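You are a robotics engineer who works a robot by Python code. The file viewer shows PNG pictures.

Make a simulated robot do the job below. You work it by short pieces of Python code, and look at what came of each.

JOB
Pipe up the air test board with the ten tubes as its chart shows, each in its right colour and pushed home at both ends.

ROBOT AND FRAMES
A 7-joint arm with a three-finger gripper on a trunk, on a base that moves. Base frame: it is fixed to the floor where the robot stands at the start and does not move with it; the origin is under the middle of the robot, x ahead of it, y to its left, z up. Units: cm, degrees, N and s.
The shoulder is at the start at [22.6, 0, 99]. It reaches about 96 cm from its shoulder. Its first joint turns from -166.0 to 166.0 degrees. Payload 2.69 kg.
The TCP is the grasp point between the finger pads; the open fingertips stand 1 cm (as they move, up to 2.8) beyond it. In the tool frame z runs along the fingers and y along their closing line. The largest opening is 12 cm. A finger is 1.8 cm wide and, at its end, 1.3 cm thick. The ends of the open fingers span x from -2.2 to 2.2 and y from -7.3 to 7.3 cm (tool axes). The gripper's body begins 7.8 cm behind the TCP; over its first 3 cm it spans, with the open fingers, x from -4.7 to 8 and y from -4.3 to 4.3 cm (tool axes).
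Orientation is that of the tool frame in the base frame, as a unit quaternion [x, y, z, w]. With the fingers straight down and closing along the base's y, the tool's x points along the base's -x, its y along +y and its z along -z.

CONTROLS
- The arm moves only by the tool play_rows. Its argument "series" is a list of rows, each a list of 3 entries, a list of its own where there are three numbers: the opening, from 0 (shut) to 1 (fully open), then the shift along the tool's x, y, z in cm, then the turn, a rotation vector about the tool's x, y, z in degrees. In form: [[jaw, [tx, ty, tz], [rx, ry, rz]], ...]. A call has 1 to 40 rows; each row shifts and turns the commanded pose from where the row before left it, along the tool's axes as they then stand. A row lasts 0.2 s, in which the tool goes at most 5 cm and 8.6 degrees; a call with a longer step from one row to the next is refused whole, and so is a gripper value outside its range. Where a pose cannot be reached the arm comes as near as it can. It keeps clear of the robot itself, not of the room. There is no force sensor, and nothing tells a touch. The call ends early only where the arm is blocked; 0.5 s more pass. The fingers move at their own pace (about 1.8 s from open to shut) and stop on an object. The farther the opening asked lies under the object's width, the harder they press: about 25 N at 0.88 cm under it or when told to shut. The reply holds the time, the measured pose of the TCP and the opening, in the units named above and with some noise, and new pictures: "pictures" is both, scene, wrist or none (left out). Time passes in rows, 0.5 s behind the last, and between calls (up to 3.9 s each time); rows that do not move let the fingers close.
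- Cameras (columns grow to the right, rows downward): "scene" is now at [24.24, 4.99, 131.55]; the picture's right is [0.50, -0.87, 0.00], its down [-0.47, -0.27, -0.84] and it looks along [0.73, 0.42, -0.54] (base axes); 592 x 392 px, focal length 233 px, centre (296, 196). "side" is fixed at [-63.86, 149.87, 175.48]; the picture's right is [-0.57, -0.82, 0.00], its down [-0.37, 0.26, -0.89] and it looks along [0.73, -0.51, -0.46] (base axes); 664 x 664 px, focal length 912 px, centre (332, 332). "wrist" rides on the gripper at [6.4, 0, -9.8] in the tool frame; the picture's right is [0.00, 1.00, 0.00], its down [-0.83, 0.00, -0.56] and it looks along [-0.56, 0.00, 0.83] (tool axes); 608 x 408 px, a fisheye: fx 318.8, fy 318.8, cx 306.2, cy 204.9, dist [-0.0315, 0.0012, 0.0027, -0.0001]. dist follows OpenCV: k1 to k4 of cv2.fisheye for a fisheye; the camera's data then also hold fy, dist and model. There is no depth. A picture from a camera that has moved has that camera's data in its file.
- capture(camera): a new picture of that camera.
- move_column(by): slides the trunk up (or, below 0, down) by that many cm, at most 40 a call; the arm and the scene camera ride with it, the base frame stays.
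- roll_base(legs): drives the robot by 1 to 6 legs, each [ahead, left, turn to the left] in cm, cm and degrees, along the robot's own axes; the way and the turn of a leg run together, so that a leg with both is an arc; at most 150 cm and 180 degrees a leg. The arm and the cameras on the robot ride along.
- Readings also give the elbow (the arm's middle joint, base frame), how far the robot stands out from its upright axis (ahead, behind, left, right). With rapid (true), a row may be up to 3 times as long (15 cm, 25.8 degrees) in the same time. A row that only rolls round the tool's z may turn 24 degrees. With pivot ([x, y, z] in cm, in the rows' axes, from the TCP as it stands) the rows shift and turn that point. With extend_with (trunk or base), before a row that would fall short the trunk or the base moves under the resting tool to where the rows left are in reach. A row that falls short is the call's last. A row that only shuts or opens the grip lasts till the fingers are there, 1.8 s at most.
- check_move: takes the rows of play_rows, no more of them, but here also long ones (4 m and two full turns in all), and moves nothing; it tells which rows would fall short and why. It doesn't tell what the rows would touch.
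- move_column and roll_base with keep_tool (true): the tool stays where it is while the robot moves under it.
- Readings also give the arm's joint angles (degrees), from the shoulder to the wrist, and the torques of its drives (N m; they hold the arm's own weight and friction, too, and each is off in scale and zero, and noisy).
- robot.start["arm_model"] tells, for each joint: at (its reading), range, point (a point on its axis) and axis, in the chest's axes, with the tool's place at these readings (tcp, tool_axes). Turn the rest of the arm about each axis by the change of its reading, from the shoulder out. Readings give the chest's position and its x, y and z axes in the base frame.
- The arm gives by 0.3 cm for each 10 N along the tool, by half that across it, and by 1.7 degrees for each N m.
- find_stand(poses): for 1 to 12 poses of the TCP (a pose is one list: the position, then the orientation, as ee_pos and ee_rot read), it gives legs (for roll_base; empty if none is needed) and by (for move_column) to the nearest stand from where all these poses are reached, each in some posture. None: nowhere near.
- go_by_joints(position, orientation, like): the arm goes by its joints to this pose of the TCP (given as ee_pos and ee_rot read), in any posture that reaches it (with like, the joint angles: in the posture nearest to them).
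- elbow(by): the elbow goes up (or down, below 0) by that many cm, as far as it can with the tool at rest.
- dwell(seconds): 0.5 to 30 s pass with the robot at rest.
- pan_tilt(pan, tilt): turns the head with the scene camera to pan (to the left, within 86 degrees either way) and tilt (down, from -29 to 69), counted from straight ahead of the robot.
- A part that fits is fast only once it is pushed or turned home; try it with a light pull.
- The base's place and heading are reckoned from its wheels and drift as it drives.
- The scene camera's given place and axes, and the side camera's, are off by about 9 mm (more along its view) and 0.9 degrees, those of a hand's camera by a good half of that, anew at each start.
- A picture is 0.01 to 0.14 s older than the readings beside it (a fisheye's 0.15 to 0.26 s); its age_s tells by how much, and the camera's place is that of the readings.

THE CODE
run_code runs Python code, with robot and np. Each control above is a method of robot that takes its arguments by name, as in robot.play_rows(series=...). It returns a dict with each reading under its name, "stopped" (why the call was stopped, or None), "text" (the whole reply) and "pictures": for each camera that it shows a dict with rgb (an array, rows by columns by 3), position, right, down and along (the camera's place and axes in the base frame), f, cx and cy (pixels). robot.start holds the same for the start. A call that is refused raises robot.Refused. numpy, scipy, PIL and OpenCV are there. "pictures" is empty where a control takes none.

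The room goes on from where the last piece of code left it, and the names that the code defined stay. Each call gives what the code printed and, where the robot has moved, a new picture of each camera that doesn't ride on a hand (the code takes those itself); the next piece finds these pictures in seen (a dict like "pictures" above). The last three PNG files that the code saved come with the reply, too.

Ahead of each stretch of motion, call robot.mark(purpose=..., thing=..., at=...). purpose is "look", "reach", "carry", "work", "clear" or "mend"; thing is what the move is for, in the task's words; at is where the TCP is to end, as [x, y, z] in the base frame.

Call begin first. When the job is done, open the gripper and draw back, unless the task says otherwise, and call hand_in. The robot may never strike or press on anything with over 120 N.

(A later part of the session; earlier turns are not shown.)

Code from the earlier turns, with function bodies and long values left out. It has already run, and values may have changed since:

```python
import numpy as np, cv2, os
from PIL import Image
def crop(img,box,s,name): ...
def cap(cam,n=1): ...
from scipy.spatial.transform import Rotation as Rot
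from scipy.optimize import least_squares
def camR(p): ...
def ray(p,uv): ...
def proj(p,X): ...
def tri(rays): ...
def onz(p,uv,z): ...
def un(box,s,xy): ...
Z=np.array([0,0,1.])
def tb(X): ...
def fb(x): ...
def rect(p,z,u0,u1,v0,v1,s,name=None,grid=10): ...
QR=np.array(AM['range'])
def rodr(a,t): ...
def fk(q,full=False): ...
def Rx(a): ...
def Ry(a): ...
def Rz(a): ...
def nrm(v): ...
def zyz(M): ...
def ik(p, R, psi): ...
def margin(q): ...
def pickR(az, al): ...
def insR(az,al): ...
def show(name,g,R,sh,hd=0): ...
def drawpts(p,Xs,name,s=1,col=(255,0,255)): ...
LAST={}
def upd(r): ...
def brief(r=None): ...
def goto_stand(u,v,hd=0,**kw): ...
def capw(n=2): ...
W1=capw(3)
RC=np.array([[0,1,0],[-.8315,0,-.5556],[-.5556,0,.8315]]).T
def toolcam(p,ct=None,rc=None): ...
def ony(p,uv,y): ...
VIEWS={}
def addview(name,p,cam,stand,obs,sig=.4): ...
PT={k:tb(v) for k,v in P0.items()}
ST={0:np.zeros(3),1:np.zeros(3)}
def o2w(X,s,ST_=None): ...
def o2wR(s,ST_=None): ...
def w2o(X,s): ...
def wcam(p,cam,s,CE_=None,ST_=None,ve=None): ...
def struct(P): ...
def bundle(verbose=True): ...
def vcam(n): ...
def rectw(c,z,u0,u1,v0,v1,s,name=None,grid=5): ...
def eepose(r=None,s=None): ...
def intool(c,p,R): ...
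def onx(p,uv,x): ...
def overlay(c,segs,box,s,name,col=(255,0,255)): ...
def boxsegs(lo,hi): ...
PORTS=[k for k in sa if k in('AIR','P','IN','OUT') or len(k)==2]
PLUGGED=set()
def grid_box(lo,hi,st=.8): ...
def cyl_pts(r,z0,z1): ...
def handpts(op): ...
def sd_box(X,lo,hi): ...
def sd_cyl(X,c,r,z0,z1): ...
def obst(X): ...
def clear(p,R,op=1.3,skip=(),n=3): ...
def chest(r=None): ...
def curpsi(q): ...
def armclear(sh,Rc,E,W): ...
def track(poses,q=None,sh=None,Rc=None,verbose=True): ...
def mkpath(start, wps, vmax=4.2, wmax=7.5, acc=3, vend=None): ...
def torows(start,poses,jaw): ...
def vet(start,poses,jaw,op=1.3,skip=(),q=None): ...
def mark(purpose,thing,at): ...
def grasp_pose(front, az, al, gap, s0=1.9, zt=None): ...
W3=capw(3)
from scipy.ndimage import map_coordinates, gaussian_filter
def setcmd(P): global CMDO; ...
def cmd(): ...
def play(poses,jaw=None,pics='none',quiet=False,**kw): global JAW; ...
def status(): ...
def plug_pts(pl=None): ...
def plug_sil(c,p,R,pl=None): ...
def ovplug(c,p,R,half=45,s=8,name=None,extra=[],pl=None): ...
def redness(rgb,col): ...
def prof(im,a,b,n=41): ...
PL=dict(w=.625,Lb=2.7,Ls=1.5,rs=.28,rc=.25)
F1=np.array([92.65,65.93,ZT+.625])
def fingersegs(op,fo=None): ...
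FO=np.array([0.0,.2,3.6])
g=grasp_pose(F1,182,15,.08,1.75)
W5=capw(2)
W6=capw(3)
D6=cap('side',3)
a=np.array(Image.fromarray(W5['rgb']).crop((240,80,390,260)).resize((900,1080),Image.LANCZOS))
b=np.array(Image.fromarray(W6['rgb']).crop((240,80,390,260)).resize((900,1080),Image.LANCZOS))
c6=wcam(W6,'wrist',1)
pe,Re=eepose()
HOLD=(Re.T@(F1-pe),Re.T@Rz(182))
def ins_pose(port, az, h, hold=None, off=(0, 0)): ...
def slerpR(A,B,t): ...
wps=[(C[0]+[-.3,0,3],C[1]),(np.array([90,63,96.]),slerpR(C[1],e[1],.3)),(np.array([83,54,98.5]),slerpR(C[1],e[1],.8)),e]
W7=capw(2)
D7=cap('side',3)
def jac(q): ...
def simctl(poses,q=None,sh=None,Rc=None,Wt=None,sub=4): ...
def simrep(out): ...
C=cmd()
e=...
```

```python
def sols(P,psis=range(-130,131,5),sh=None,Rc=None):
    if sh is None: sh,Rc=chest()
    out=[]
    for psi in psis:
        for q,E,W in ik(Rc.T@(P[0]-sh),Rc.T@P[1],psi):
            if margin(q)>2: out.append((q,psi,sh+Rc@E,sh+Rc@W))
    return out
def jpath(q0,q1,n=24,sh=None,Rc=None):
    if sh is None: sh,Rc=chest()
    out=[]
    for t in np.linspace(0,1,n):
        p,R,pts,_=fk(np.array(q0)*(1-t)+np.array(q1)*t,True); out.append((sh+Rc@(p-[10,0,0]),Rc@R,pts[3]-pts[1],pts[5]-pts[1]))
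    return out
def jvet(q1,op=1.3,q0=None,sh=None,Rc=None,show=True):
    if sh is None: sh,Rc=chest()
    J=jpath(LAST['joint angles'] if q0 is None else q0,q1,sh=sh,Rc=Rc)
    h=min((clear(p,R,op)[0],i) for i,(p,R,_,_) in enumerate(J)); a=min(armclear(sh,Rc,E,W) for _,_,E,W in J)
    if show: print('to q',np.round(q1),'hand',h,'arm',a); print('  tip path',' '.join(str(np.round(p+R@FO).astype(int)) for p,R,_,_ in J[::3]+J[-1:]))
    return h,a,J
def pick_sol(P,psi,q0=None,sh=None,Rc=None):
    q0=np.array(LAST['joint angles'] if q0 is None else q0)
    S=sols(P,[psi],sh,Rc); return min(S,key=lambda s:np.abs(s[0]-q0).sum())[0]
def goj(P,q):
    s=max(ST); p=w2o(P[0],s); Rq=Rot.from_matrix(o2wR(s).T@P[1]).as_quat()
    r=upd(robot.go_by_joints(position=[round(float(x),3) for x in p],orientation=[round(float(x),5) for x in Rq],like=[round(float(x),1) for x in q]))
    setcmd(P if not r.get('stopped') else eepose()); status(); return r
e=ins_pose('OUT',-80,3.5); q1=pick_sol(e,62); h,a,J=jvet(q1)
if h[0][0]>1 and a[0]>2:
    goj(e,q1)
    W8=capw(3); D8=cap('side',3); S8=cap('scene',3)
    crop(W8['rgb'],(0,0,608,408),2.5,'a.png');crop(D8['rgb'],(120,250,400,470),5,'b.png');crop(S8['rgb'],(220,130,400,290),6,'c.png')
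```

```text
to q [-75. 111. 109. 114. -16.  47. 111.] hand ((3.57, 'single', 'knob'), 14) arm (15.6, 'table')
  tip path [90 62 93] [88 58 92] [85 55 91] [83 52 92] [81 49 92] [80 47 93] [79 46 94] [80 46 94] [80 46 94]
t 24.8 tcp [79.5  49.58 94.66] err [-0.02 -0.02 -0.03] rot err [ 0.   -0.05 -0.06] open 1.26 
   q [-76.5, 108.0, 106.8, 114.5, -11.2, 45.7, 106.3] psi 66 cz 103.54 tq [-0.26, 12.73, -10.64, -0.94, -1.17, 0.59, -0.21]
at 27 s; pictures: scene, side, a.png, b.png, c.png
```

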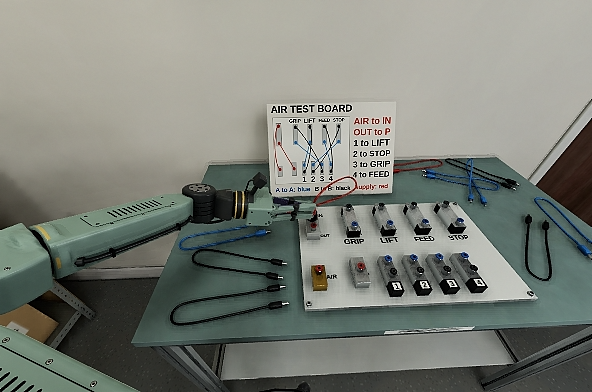

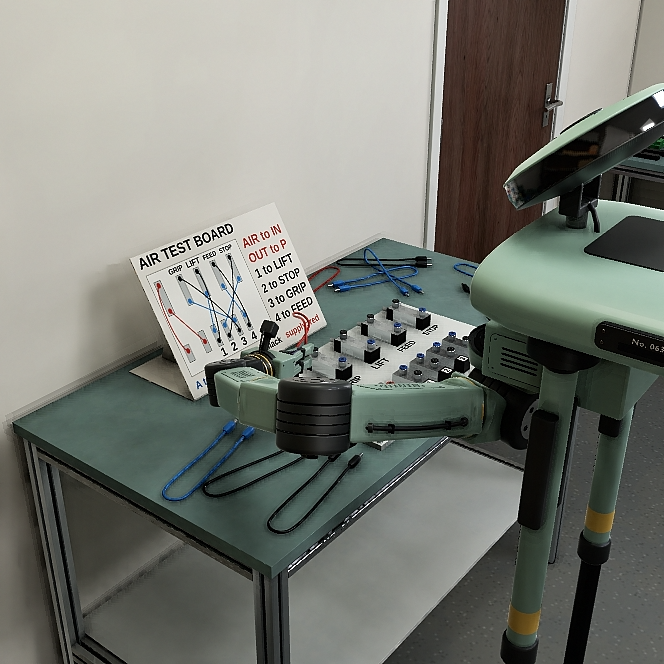

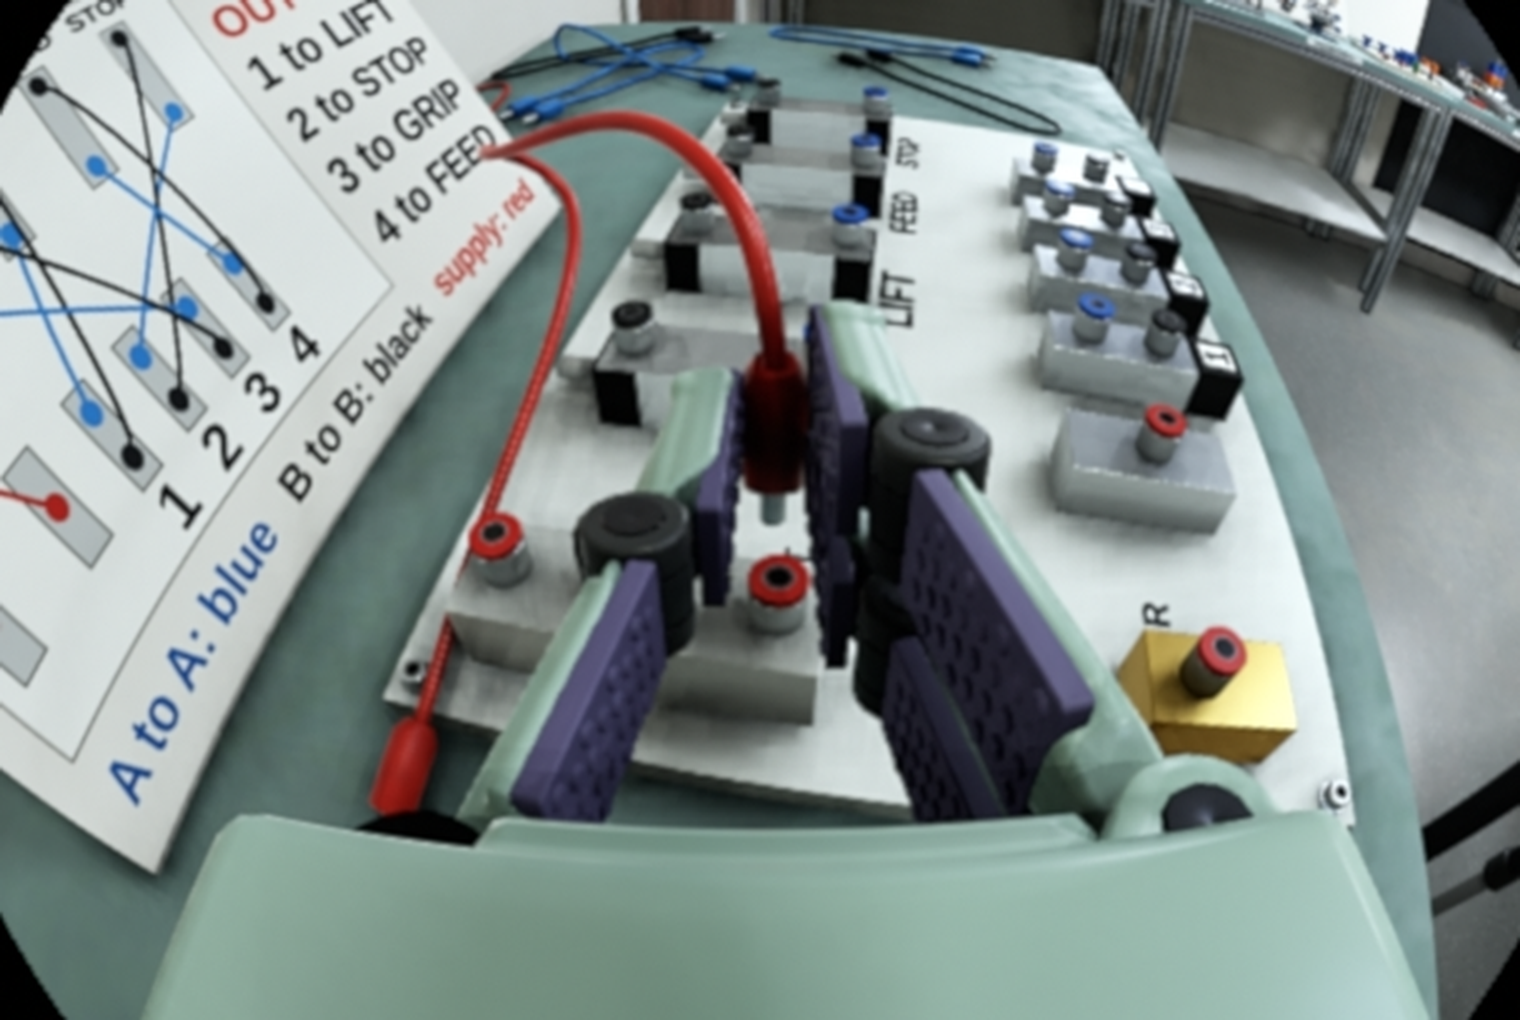

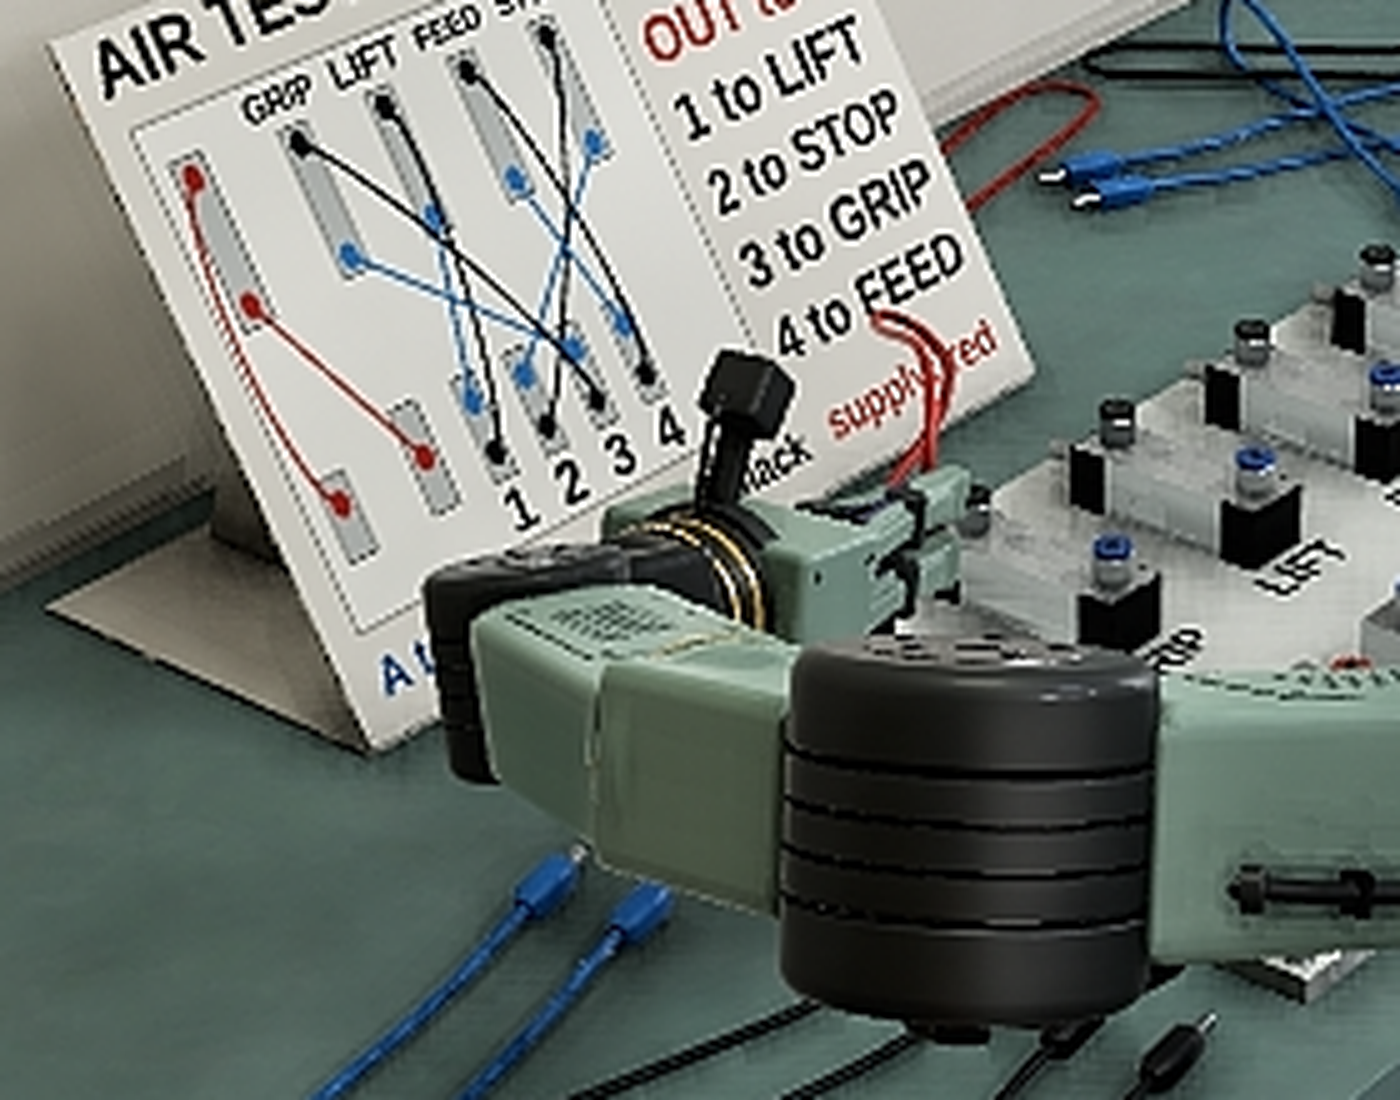

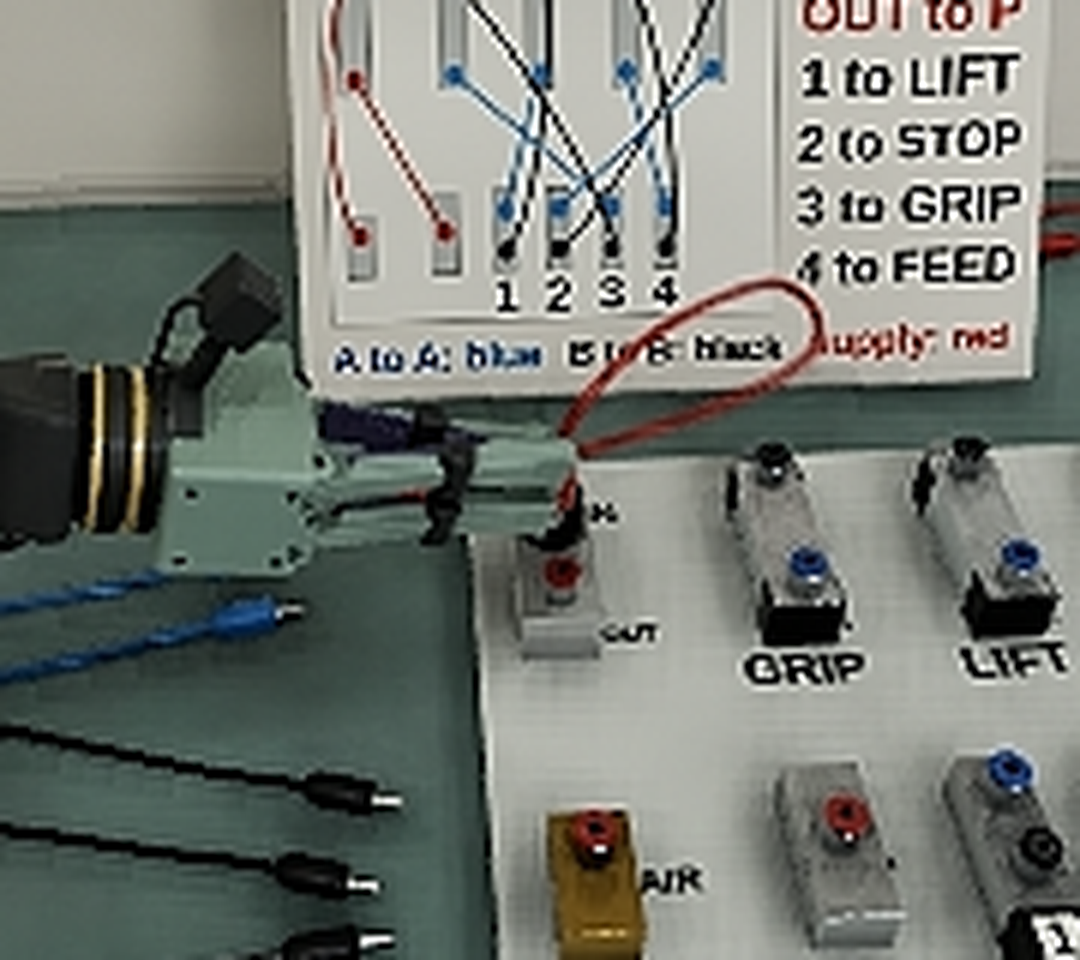

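```python
def pcol(k): return 'red' if k in('AIR','P','IN','OUT') else ('blue' if k[1]=='A' else 'black')
def holemap(rgb,col):
    f=rgb.astype(float)
    if col=='red': return f[...,0]-(f[...,1]+f[...,2])/2
    if col=='blue': return f[...,2]-f[...,0]
    return f.mean(-1)
def findhole(c,k,search=.45,X0=None):
    X0=PT[k] if X0 is None else X0; im=holemap(c['rgb'],pcol(k)); st_=.025
    n=int((search+.7)/st_); g=np.arange(-n,n+1)*st_
    G=np.stack(np.broadcast_arrays(g[:,None],g[None,:],0.),-1)+X0; q=proj(c,G)
    if q[...,0].min()<1 or q[...,0].max()>im.shape[1]-2 or q[...,1].min()<1 or q[...,1].max()>im.shape[0]-2: return None
    P=map_coordinates(im,[q[...,1],q[...,0]],order=3).astype(np.float32)
    m=int(.58/st_); t=np.arange(-m,m+1)*st_; r=np.hypot(t[:,None],t[None,:]); M=(r<.58).astype(np.float32)
    T=1/(1+np.exp(-(r-.35)/.07)); T=((T-(T*M).sum()/M.sum())*M).astype(np.float32)
    num=cv2.matchTemplate(P,T,cv2.TM_CCORR); s1=cv2.matchTemplate(P,M,cv2.TM_CCORR); s2=cv2.matchTemplate(P*P,M,cv2.TM_CCORR)
    ncc=num/np.sqrt(np.maximum(s2-s1**2/M.sum(),1e-6)*(T**2).sum())
    o=n-m; gg=np.arange(-o,o+1)*st_; ncc[np.hypot(gg[:,None],gg[None,:])>search]=-1
    i,j=np.unravel_index(np.argmax(ncc),ncc.shape); d=np.array([gg[i],gg[j],0.])
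    for ax,(a,b) in enumerate([(ncc[i-1,j],ncc[i+1,j]),(ncc[i,j-1],ncc[i,j+1])]):
        if min(a,b)>-1: d[ax]+=st_*.5*(a-b)/(a+b-2*ncc[i,j])
    return proj(c,X0+d),float(ncc[i,j]),d,float(num[i,j]/(T**2).sum())
def circ(X,r,n=40): t=np.linspace(0,2*np.pi,n); return np.stack([r*np.cos(t),r*np.sin(t),0*t],-1)+X
def detect(c,keys=None,thr=.8,search=.45,show=True):
    o={}
    for k in keys or PORTS:
        if k in PLUGGED or pcol(k)=='black': continue
        d=c['position']-PT[k]; el=np.degrees(np.arcsin(d[2]/np.linalg.norm(d)))
        if el<22 or -(d@c['along'])<0: continue
        h=findhole(c,k,search)
        if h is None: continue
        ok=h[1]>thr and h[3]>18
        if show and h[1]>.6: print(' ',k,'ncc %.2f amp %.0f'%(h[1],h[3]),'d',h[2][:2],'el %.0f'%el,'' if ok else 'x')
        if ok: o[k]=h[0]
    return o
for nm,W in[('W1',W1),('W7',W7),('W8',W8)]:
    print(nm); c=wcam(W,'wrist',1); o=detect(c)
    if nm=='W1': VIEWS['W1']['obs'].update(o)
    else: addview(nm,W,'wrist',1,o,.25)
VIEWS['W8']['obs'].update({k:np.array(un((0,0),2.5,v)) for k,v in dict(GB=(633,311),s_nl=(1337,796),s_fl=(411,672),c_fl=(384,697),**{'1B':(1168,321)}).items()})
bundle()
for k in ['IN','OUT','P','AIR','GA','GB','4A','c_nl','c_fl','tab_nl']: print(k,PT[k])
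c8=vcam('W8'); pe,Re=eepose(); print(intool(c8,pe,Re)['position'])
sg=sum([[circ(PT[k],.8),circ(PT[k],.33)] for k in PORTS],[])
overlay(c8,sg,(160,40,540,300),4.2,'a.png',(0,255,0));
```

```text
W1
  AIR ncc 0.88 amp 51 d [0.04 0.01] el 51 
  P ncc 0.97 amp 73 d [0.02 0.04] el 60 
  1A ncc 0.97 amp 82 d [0.02 0.02] el 65 
  2A ncc 0.98 amp 85 d [0.03 0.01] el 68 
  3A ncc 0.99 amp 83 d [ 0.03 -0.01] el 68 
  4A ncc 0.98 amp 79 d [ 0.03 -0.03] el 64 
  GA ncc 0.80 amp 38 d [0.17 0.12] el 50 x
  LA ncc 0.91 amp 53 d [0.17 0.03] el 54 
  FA ncc 0.88 amp 52 d [ 0.16 -0.05] el 54 
  SA ncc 0.85 amp 42 d [ 0.17 -0.13] el 50 
W7
  AIR ncc 0.75 amp 36 d [-0.33 -0.3 ] el 32 x
  IN ncc 0.97 amp 102 d [-0.12 -0.43] el 46 
  OUT ncc 0.88 amp 72 d [-0.23 -0.38] el 40 
W8
S0 rms 0.23 worst c_nr 1.0 ve [-0.01  0.   -0.01 -0.01 -0.03  0.03]
D0 rms 0.23 worst tab_fl 0.9 ve [ 0.  0.  0.  0. -0. -0.]
S1 rms 0.34 worst tab_fl 1.4 ve [ 0.01 -0.    0.01  0.03  0.   -0.02]
W1 rms 0.34 worst GA 0.9 ve [ 0.02 -0.   -0.04 -0.    0.07  0.05]
W0 rms 0.49 worst SA 1.1 ve [ 0.    0.01 -0.   -0.03 -0.    0.05]
W2 rms 0.36 worst GB 1.0 ve [ 0.02  0.   -0.02  0.    0.1  -0.01]
S2 rms 0.26 worst c_nl 0.6 ve [ 0.    0.   -0.   -0.02  0.03 -0.01]
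W3 rms 0.40 worst c_fl 1.1 ve [-0.01  0.02  0.01  0.01 -0.09  0.04]
W7 rms 0.12 worst IN 0.2 ve [-0.04 -0.02  0.02  0.03 -0.07 -0.06]
W8 rms 0.17 worst c_fl 0.5 ve [-0.    0.    0.02 -0.   -0.01 -0.08]
scene [ 1.08  0.42  1.13 -0.48  0.29  0.49] +- [0.17 0.2  0.19 0.17 0.16 0.12]
side [ 0.26  0.1   0.6   0.03 -0.22 -0.33] +- [0.5  0.36 0.61 0.13 0.16 0.15]
wrist [-0.2   0.36 -0.97  0.06 -0.1  -0.06] +- [0.08 0.07 0.12 0.11 0.1  0.12]
stand 0 [-1.07  1.18  0.17] +- [0.15 0.15 0.18]
stand 1 [-1.72 -0.13 -0.22] +- [0.06 0.06 0.17]
z 1A 86.77086211396339 +- 0.0736982407154144
IN [87.9  46.07 87.35]
OUT [79.85 46.07 87.35]
P [67.46 36.4  86.83]
AIR [67.23 46.1  86.85]
GA [80.17 34.85 87.14]
GB [87.25 34.85 87.13]
4A [69.2  10.81 86.77]
c_nl [59.87 49.88 82.63]
c_fl [91.83 49.8  82.62]
tab_nl [55.4  84.61 81.66]
[  6.45  -0.19 -10.64]
at 27 s; pictures: a.png
```

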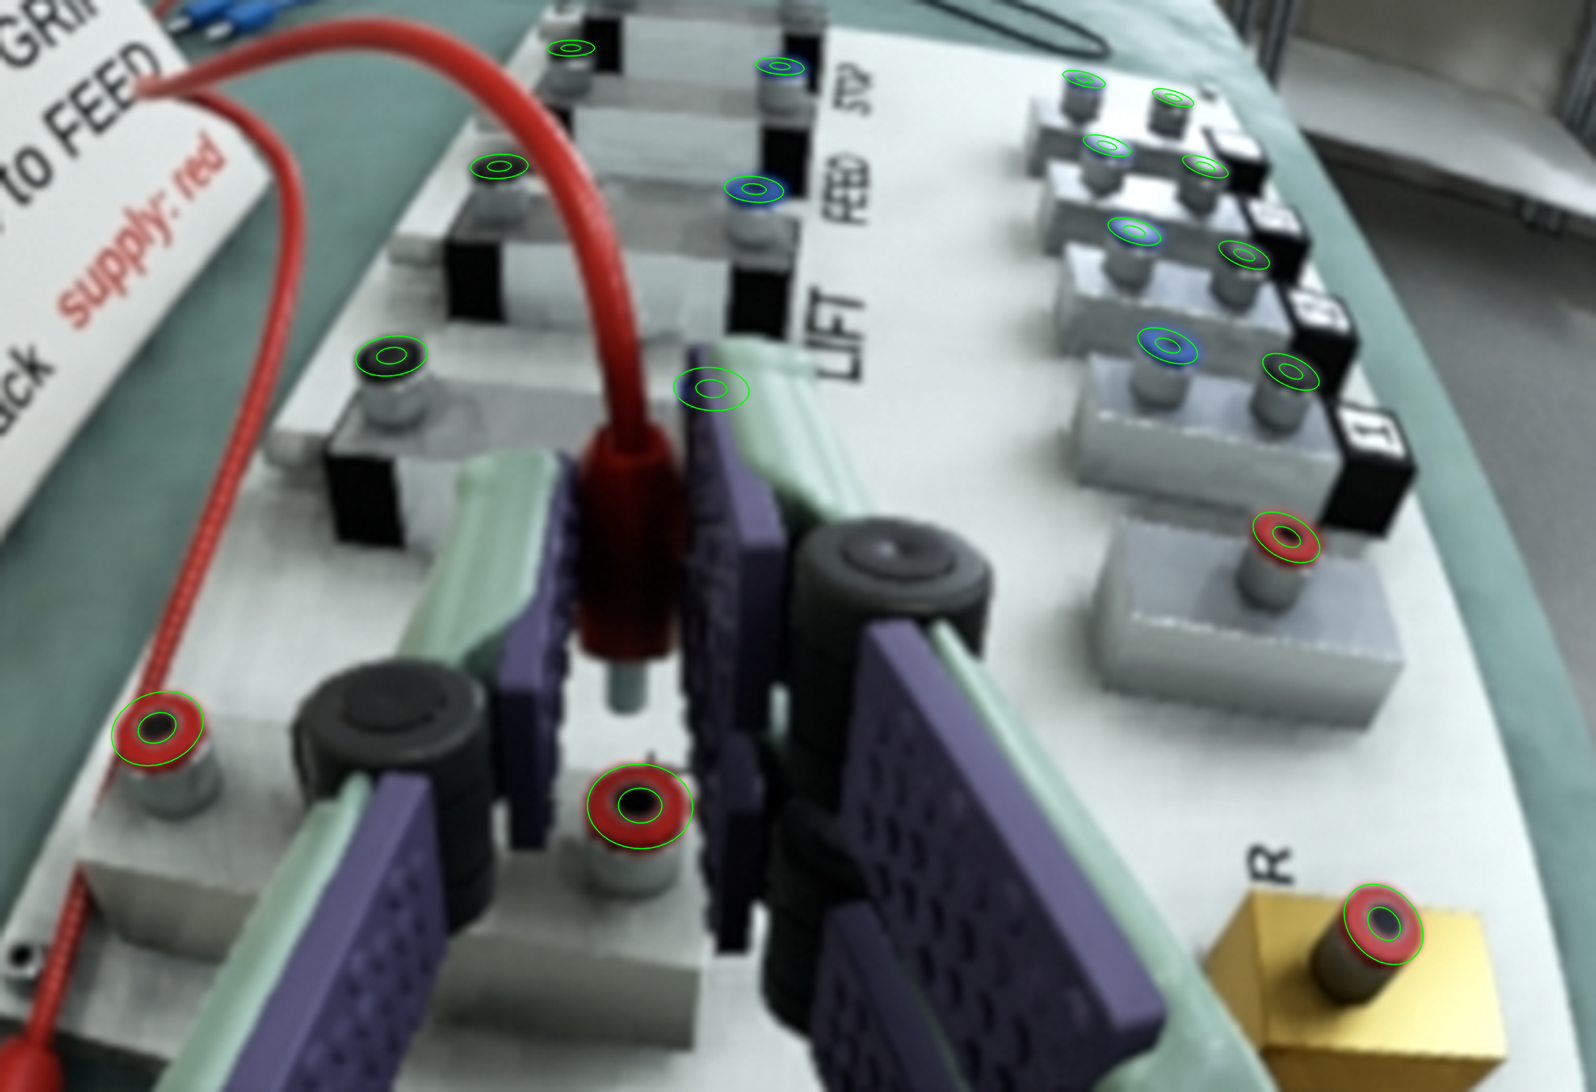

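```python
for it in range(2):
    for nm in['W1','W2','W7','W8']:
        if it: print(nm)
        VIEWS[nm]['obs'].update(detect(vcam(nm),show=it>0))
    bundle(it>0)
for k in ['IN','OUT','P','AIR','GA','GB','4A','c_nl','c_fl','tab_nl']: print(k,PT[k])
c8=vcam('W8'); c6=wcam(W6,'wrist',1); c5=wcam(W5,'wrist',1)
for nm in['W1','W2','W3','W7','W8']:
    W=VIEWS[nm]['p']; p_,R_=W['ee']; t=intool(vcam(nm),o2w(p_,1),o2wR(1)@R_); print(nm,t['position'],np.degrees(Rot.from_matrix(RC.T@camR(t)).as_rotvec()))
print(tri([ray(vcam('W3'),un((240,90),8,(603,945))),ray(vcam('W2'),un((270,100),9,(408,622))),ray(vcam('D0'),un((170,400),7,(168,190)))]))
ims=[np.array(Image.fromarray(W['rgb']).crop((280,130,340,250)).resize((540,1080),Image.BICUBIC)) for W in(W6,W7,W8)]
Image.fromarray(np.hstack(ims)).save('a.png')
```

```text
W1
  AIR ncc 0.89 amp 51 d [0.05 0.01] el 51 
  P ncc 0.97 amp 74 d [ 0.03 -0.  ] el 60 
  1A ncc 0.97 amp 83 d [0.01 0.03] el 65 
  2A ncc 0.98 amp 85 d [0.03 0.02] el 68 
  3A ncc 0.99 amp 83 d [0.02 0.  ] el 68 
  4A ncc 0.98 amp 79 d [ 0.02 -0.01] el 64 
  GA ncc 0.80 amp 39 d [0.11 0.15] el 50 x
  LA ncc 0.92 amp 53 d [0.1  0.05] el 54 
  FA ncc 0.88 amp 52 d [ 0.09 -0.03] el 54 
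  SA ncc 0.85 amp 42 d [ 0.1  -0.09] el 50 
W2
  IN ncc 0.76 amp 49 d [-0.04  0.01] el 28 x
  OUT ncc 0.63 amp 19 d [-0.12 -0.03] el 23 x
W7
  AIR ncc 0.82 amp 34 d [-0.    0.01] el 31 
  IN ncc 0.97 amp 104 d [ 0.01 -0.01] el 45 
  OUT ncc 0.92 amp 68 d [-0.04 -0.02] el 40 
  GA ncc 0.61 amp 35 d [-0.08 -0.1 ] el 31 x
W8
  AIR ncc 0.99 amp 112 d [-0. -0.] el 46 
  P ncc 0.93 amp 75 d [-0.01 -0.  ] el 35 
  IN ncc 0.99 amp 125 d [-0.01  0.  ] el 46 
  OUT ncc 0.98 amp 115 d [ 0.01 -0.01] el 53 
  1A ncc 0.78 amp 44 d [-0.14 -0.21] el 29 x
  LA ncc 0.63 amp 35 d [-0.05 -0.14] el 26 x
S0 rms 0.24 worst c_nr 0.9 ve [-0.    0.   -0.01 -0.01 -0.03  0.03]
D0 rms 0.23 worst tab_fl 0.8 ve [ 0.  0.  0.  0. -0. -0.]
S1 rms 0.33 worst tab_fl 1.3 ve [ 0.   -0.    0.01  0.02 -0.   -0.01]
W1 rms 0.34 worst GA 0.9 ve [ 0.02  0.   -0.05 -0.02  0.08  0.04]
W0 rms 0.46 worst SA 1.0 ve [ 0.    0.01 -0.   -0.03  0.01  0.05]
W2 rms 0.34 worst GB 1.0 ve [ 0.02  0.   -0.02 -0.01  0.1  -0.  ]
S2 rms 0.26 worst c_nl 0.7 ve [ 0.    0.   -0.   -0.02  0.03 -0.01]
W3 rms 0.38 worst c_fl 1.0 ve [-0.01  0.02  0.01  0.   -0.09  0.04]
W7 rms 0.16 worst OUT 0.3 ve [-0.03 -0.03  0.03  0.06 -0.08 -0.07]
W8 rms 0.13 worst c_fl 0.4 ve [-0.    0.    0.02  0.   -0.02 -0.06]
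scene [ 1.02  0.41  1.09 -0.46  0.36  0.55] +- [0.16 0.19 0.19 0.17 0.15 0.11]
side [ 0.19  0.02  0.53  0.02 -0.21 -0.28] +- [0.48 0.35 0.6  0.13 0.16 0.15]
wrist [-0.15  0.35 -1.04  0.08 -0.18  0.02] +- [0.07 0.06 0.11 0.1  0.09 0.11]
stand 0 [-1.12  1.18  0.24] +- [0.14 0.15 0.17]
stand 1 [-1.69 -0.15 -0.13] +- [0.06 0.05 0.14]
z 1A 86.80471179437473 +- 0.07075586461871393
IN [87.91 46.04 87.4 ]
OUT [79.89 46.04 87.4 ]
P [67.42 36.4  86.92]
AIR [67.19 46.1  86.94]
GA [80.17 34.85 87.18]
GB [87.26 34.85 87.18]
4A [69.2 10.8 86.8]
c_nl [59.86 49.88 82.68]
c_fl [91.85 49.82 82.67]
tab_nl [55.39 84.6  81.7 ]
W1 [  6.67  -0.26 -10.76] [ 0.15  0.02 -0.35]
W2 [  6.76  -0.08 -10.64] [ 0.02  0.12 -0.2 ]
W3 [  6.83  -0.09 -10.88] [ 0.16 -0.07 -0.24]
W7 [  6.76  -0.05 -10.74] [-0.01 -0.1  -0.24]
W8 [  6.5   -0.14 -10.7 ] [ 0.09  0.03 -0.26]
(array([91.11, 65.91, 82.47]), array([0.12, 0.02, 0.13]))
at 27 s; pictures: a.png
```

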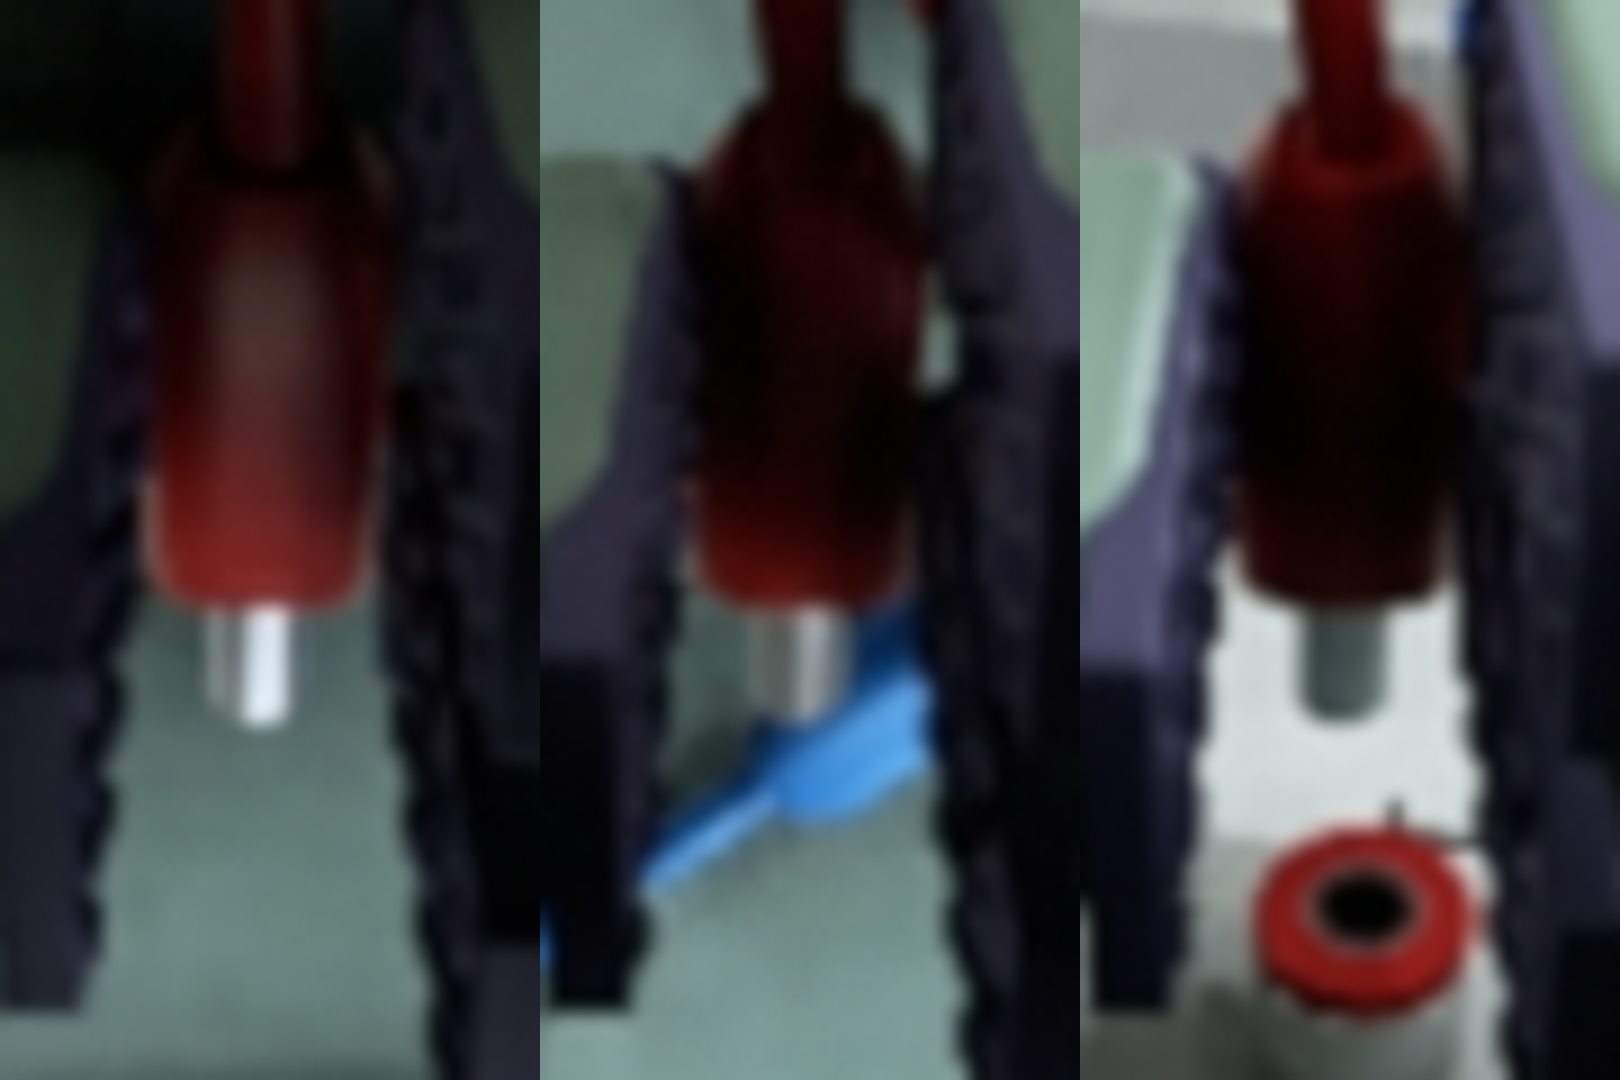

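```python
ZT=81.68
CTc=np.array([6.72,-.11,-10.74]); RCc=camR(dict(right=RC[:,0],down=RC[:,1],along=RC[:,2]))@Rot.from_rotvec(np.radians([.08,0,-.26])).as_matrix()
def camtool(c): R=camR(c)@RCc.T; return c['position']-R@CTc,R
def tcam(W): return toolcam(W,CTc,RCc)
p6,R6=camtool(c6); print('grasp tool',p6, 'lean',np.degrees(np.arcsin(-R6[2,0])),'roll',np.degrees(np.arcsin(R6[2,1])))
tipw=onz(c6,(308.9,209.7),ZT+.625+.24)-[0,0,.24]; frontw=onz(c6,(308.9,196.9),ZT+1.22)-[0,0,.595]; rearw=onz(c6,(309.5,149),ZT+.625+.3)
print(tipw,frontw,rearw)
for W,cc in[(W3,vcam('W3'))]: print(onz(cc,un((240,90),8,(603,945)),ZT+.865),onz(cc,un((240,90),8,(605,838)),ZT+1.22))
print(onz(vcam('W2'),un((270,100),9,(408,622)),ZT+.865),onz(vcam('W2'),un((270,100),9,(405,497)),ZT+1.22))
a=nrm((tipw-rearw)*[1,1,0]); Rp=Rz(np.degrees(np.arctan2(a[1],a[0])))
HOLD=(R6.T@(tipw-a*PL['Ls']-p6),R6.T@Rp); print(HOLD[0],HOLD[1][:,0])
Image.fromarray(np.hstack([ovplug(tcam(W),*HOLD,45,8) for W in(W6,W8)])).save('a.png')
def tipw_of(P,hold=None): hp,hR=hold or HOLD; return P[0]+P[1]@(hp+hR[:,0]*PL['Ls']),P[1]@hR[:,0]
print('tip rel OUT',tipw_of(camtool(c8))[0]-PT['OUT'],tipw_of(camtool(c8))[1])
P8=camtool(c8); cS=wcam(S8,'scene',1)
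overlay(cS,plug_sil(cS,P8[0]+P8[1]@HOLD[0],P8[1]@HOLD[1])+[circ(PT['OUT'],.8)],(290,185,335,240),18,'b.png',(0,255,0));
```

```text
grasp tool [95.4  66.27 85.56] lean 14.886339483321429 roll -0.1677244127621196
[91.04 66.06 82.31] [92.48 66.13 82.31] [95.42 66.25 82.61]
[91.3  66.02 82.55] [92.77 66.09 82.9 ]
[91.17 65.93 82.55] [92.63 65.99 82.9 ]
[-1.94  0.04  3.88] [-0.97  0.    0.26]
tip rel OUT [0.13 0.33 2.67] [-0.01 -0.   -1.  ]
at 27 s; pictures: a.png, b.png
```

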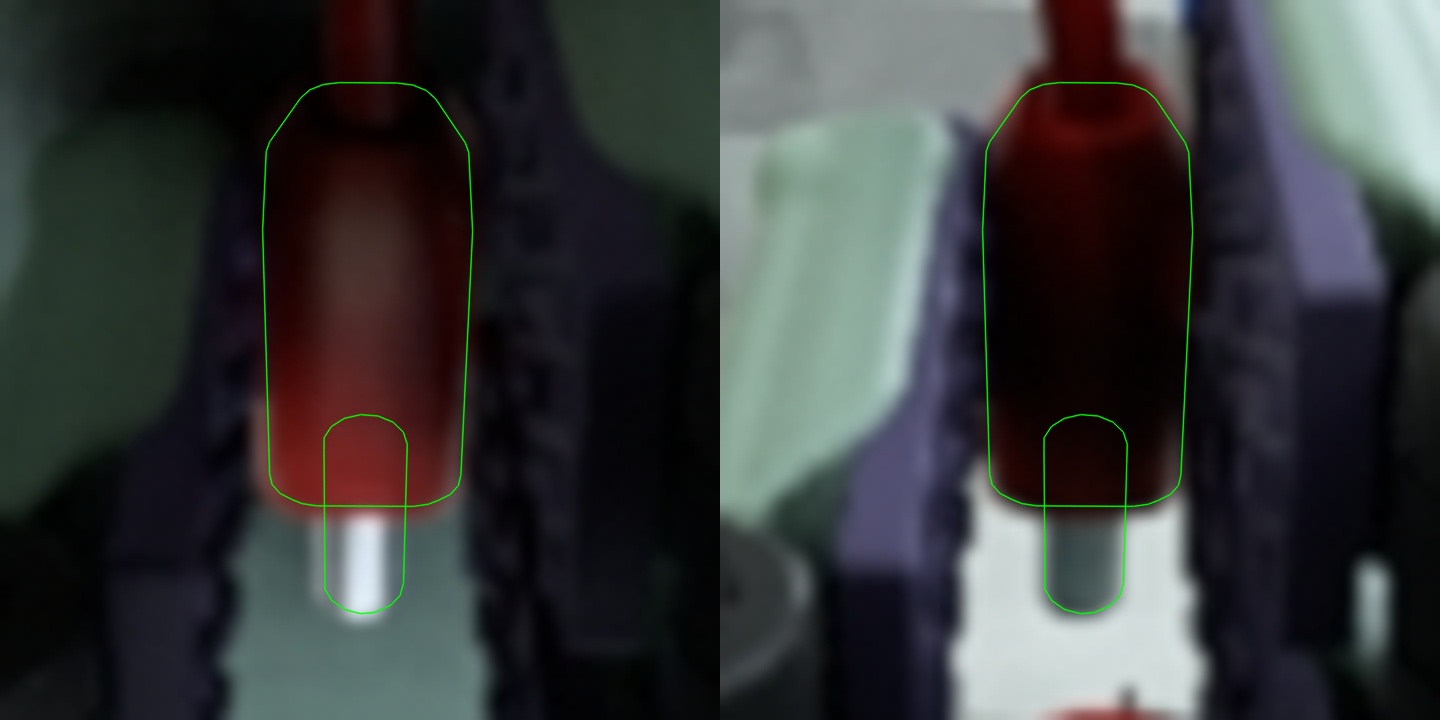

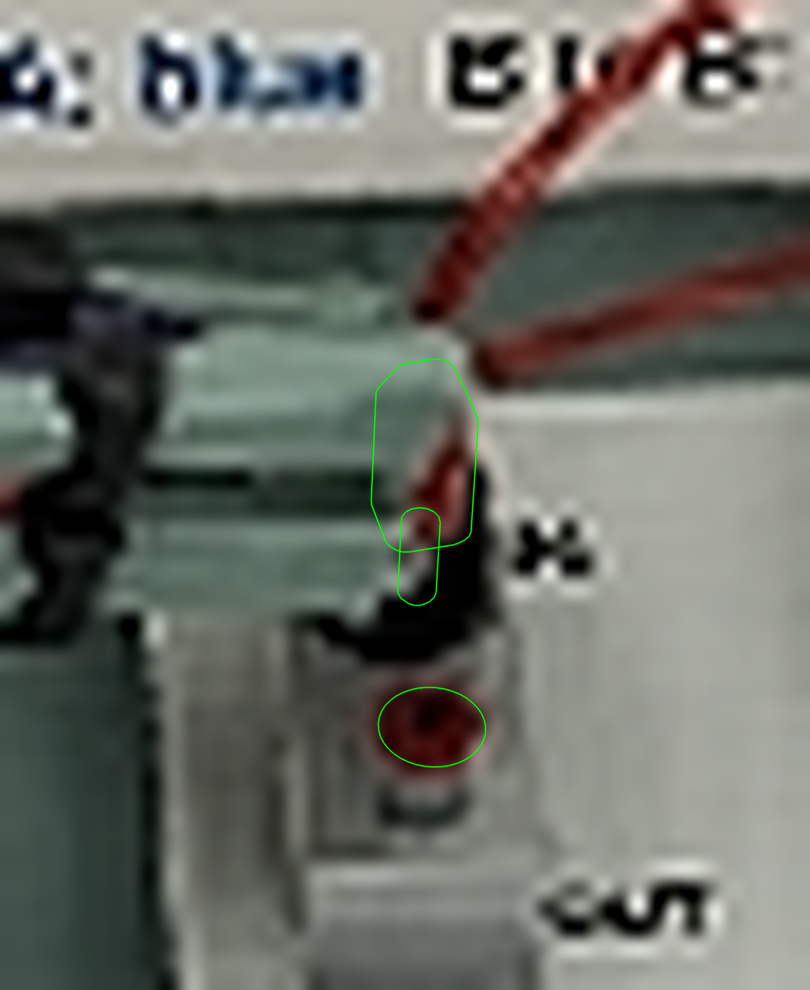

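```python
def to_cmd(Pdes,Pmeas):
    # commanded pose that brings the measured tool onto Pdes
    C=cmd(); dR=Pdes[1]@Pmeas[1].T; return C[0]+(Pdes[0]-Pmeas[0]),dR@C[1]
def locate(W,port=None,show=False,keys=None):
    # camera corrected by the ports that this picture shows (shift mostly)
    c=wcam(W,'wrist',max(ST)); o=detect(c,keys,show=show)
    if not o: print('no ports seen'); return c,o
    ks=list(o); X=np.array([PT[k] for k in ks]); uv=np.array([o[k] for k in ks]); sg=np.array([.15 if k==port else .4 for k in ks])
    f=lambda e: np.r_[((proj(wcam(W,'wrist',max(ST),ve=e),X)-uv)/sg[:,None]).ravel(),e/([.1]*3+[.12]*3)]
    s=least_squares(f,np.zeros(6),loss='soft_l1',f_scale=2); print('seen',ks,'corr',s.x,'res %.2f'%np.abs(s.fun[:2*len(ks)]*np.repeat(sg,2)).max())
    return wcam(W,'wrist',max(ST),ve=s.x),o
def insview(c,port,name='a.png',hold=None,s=9):
    P=camtool(c); hp,hR=hold or HOLD; t,a=tipw_of(P,hold); print('tip rel',port,t-PT[port],'axis',a)
    q=np.round(proj(c,t)).astype(int); box=(q[0]-50,q[1]-70,q[0]+50,q[1]+45)
    a_=overlay(c,[],box,s,None); b_=overlay(c,plug_sil(c,P[0]+P[1]@hp,P[1]@hR)+[circ(PT[port],.8),circ(PT[port],.33)],box,s,None,(0,255,0))
    Image.fromarray(np.hstack([a_,b_])).save(name); return P
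e=ins_pose('OUT',-80,.3)
play(mkpath(cmd(),[to_cmd(e,P8)],vmax=1.5,acc=1.5))
W9=capw(3); c9,o=locate(W9,'OUT',True); P9=insview(c9,'OUT')
S9=cap('scene',4); cS=wcam(S9,'scene',1)
a_=overlay(cS,[],(290,195,335,245),18,None);b_=overlay(cS,plug_sil(cS,P9[0]+P9[1]@HOLD[0],P9[1]@HOLD[1])+[circ(PT['OUT'],.8)],(290,195,335,245),18,None,(0,255,0));Image.fromarray(np.hstack([a_,b_])).save('b.png')
```

```text
t 32.0 tcp [79.36 49.37 92.18] err [-0.    0.12 -0.14] rot err [-0.17  0.05 -0.19] open 1.26 
   q [-75.9, 105.2, 108.6, 114.7, -9.0, 44.2, 107.8] psi 67 cz 103.54 tq [-1.14, 13.85, -10.96, -0.07, -1.11, 0.53, -0.16]
  AIR ncc 0.98 amp 109 d [0.06 0.03] el 42 
  P ncc 0.92 amp 74 d [ 0.05 -0.04] el 31 
  IN ncc 0.98 amp 124 d [ 0.26 -0.03] el 42 
  OUT ncc 0.72 amp 54 d [ 0.19 -0.06] el 49 x
  1A ncc 0.71 amp 39 d [-0.08 -0.31] el 26 x
  2A ncc 0.69 amp 28 d [-0.08 -0.38] el 22 x
  GA ncc 0.91 amp 69 d [ 0.12 -0.23] el 32 
seen ['AIR', 'P', 'IN', 'GA'] corr [ 0.13  0.01  0.15 -0.07  0.05 -0.11] res 0.48
tip rel OUT [-0.03  0.07  0.28] axis [-0. -0. -1.]
at 34 s; pictures: scene, side, a.png, b.png
```

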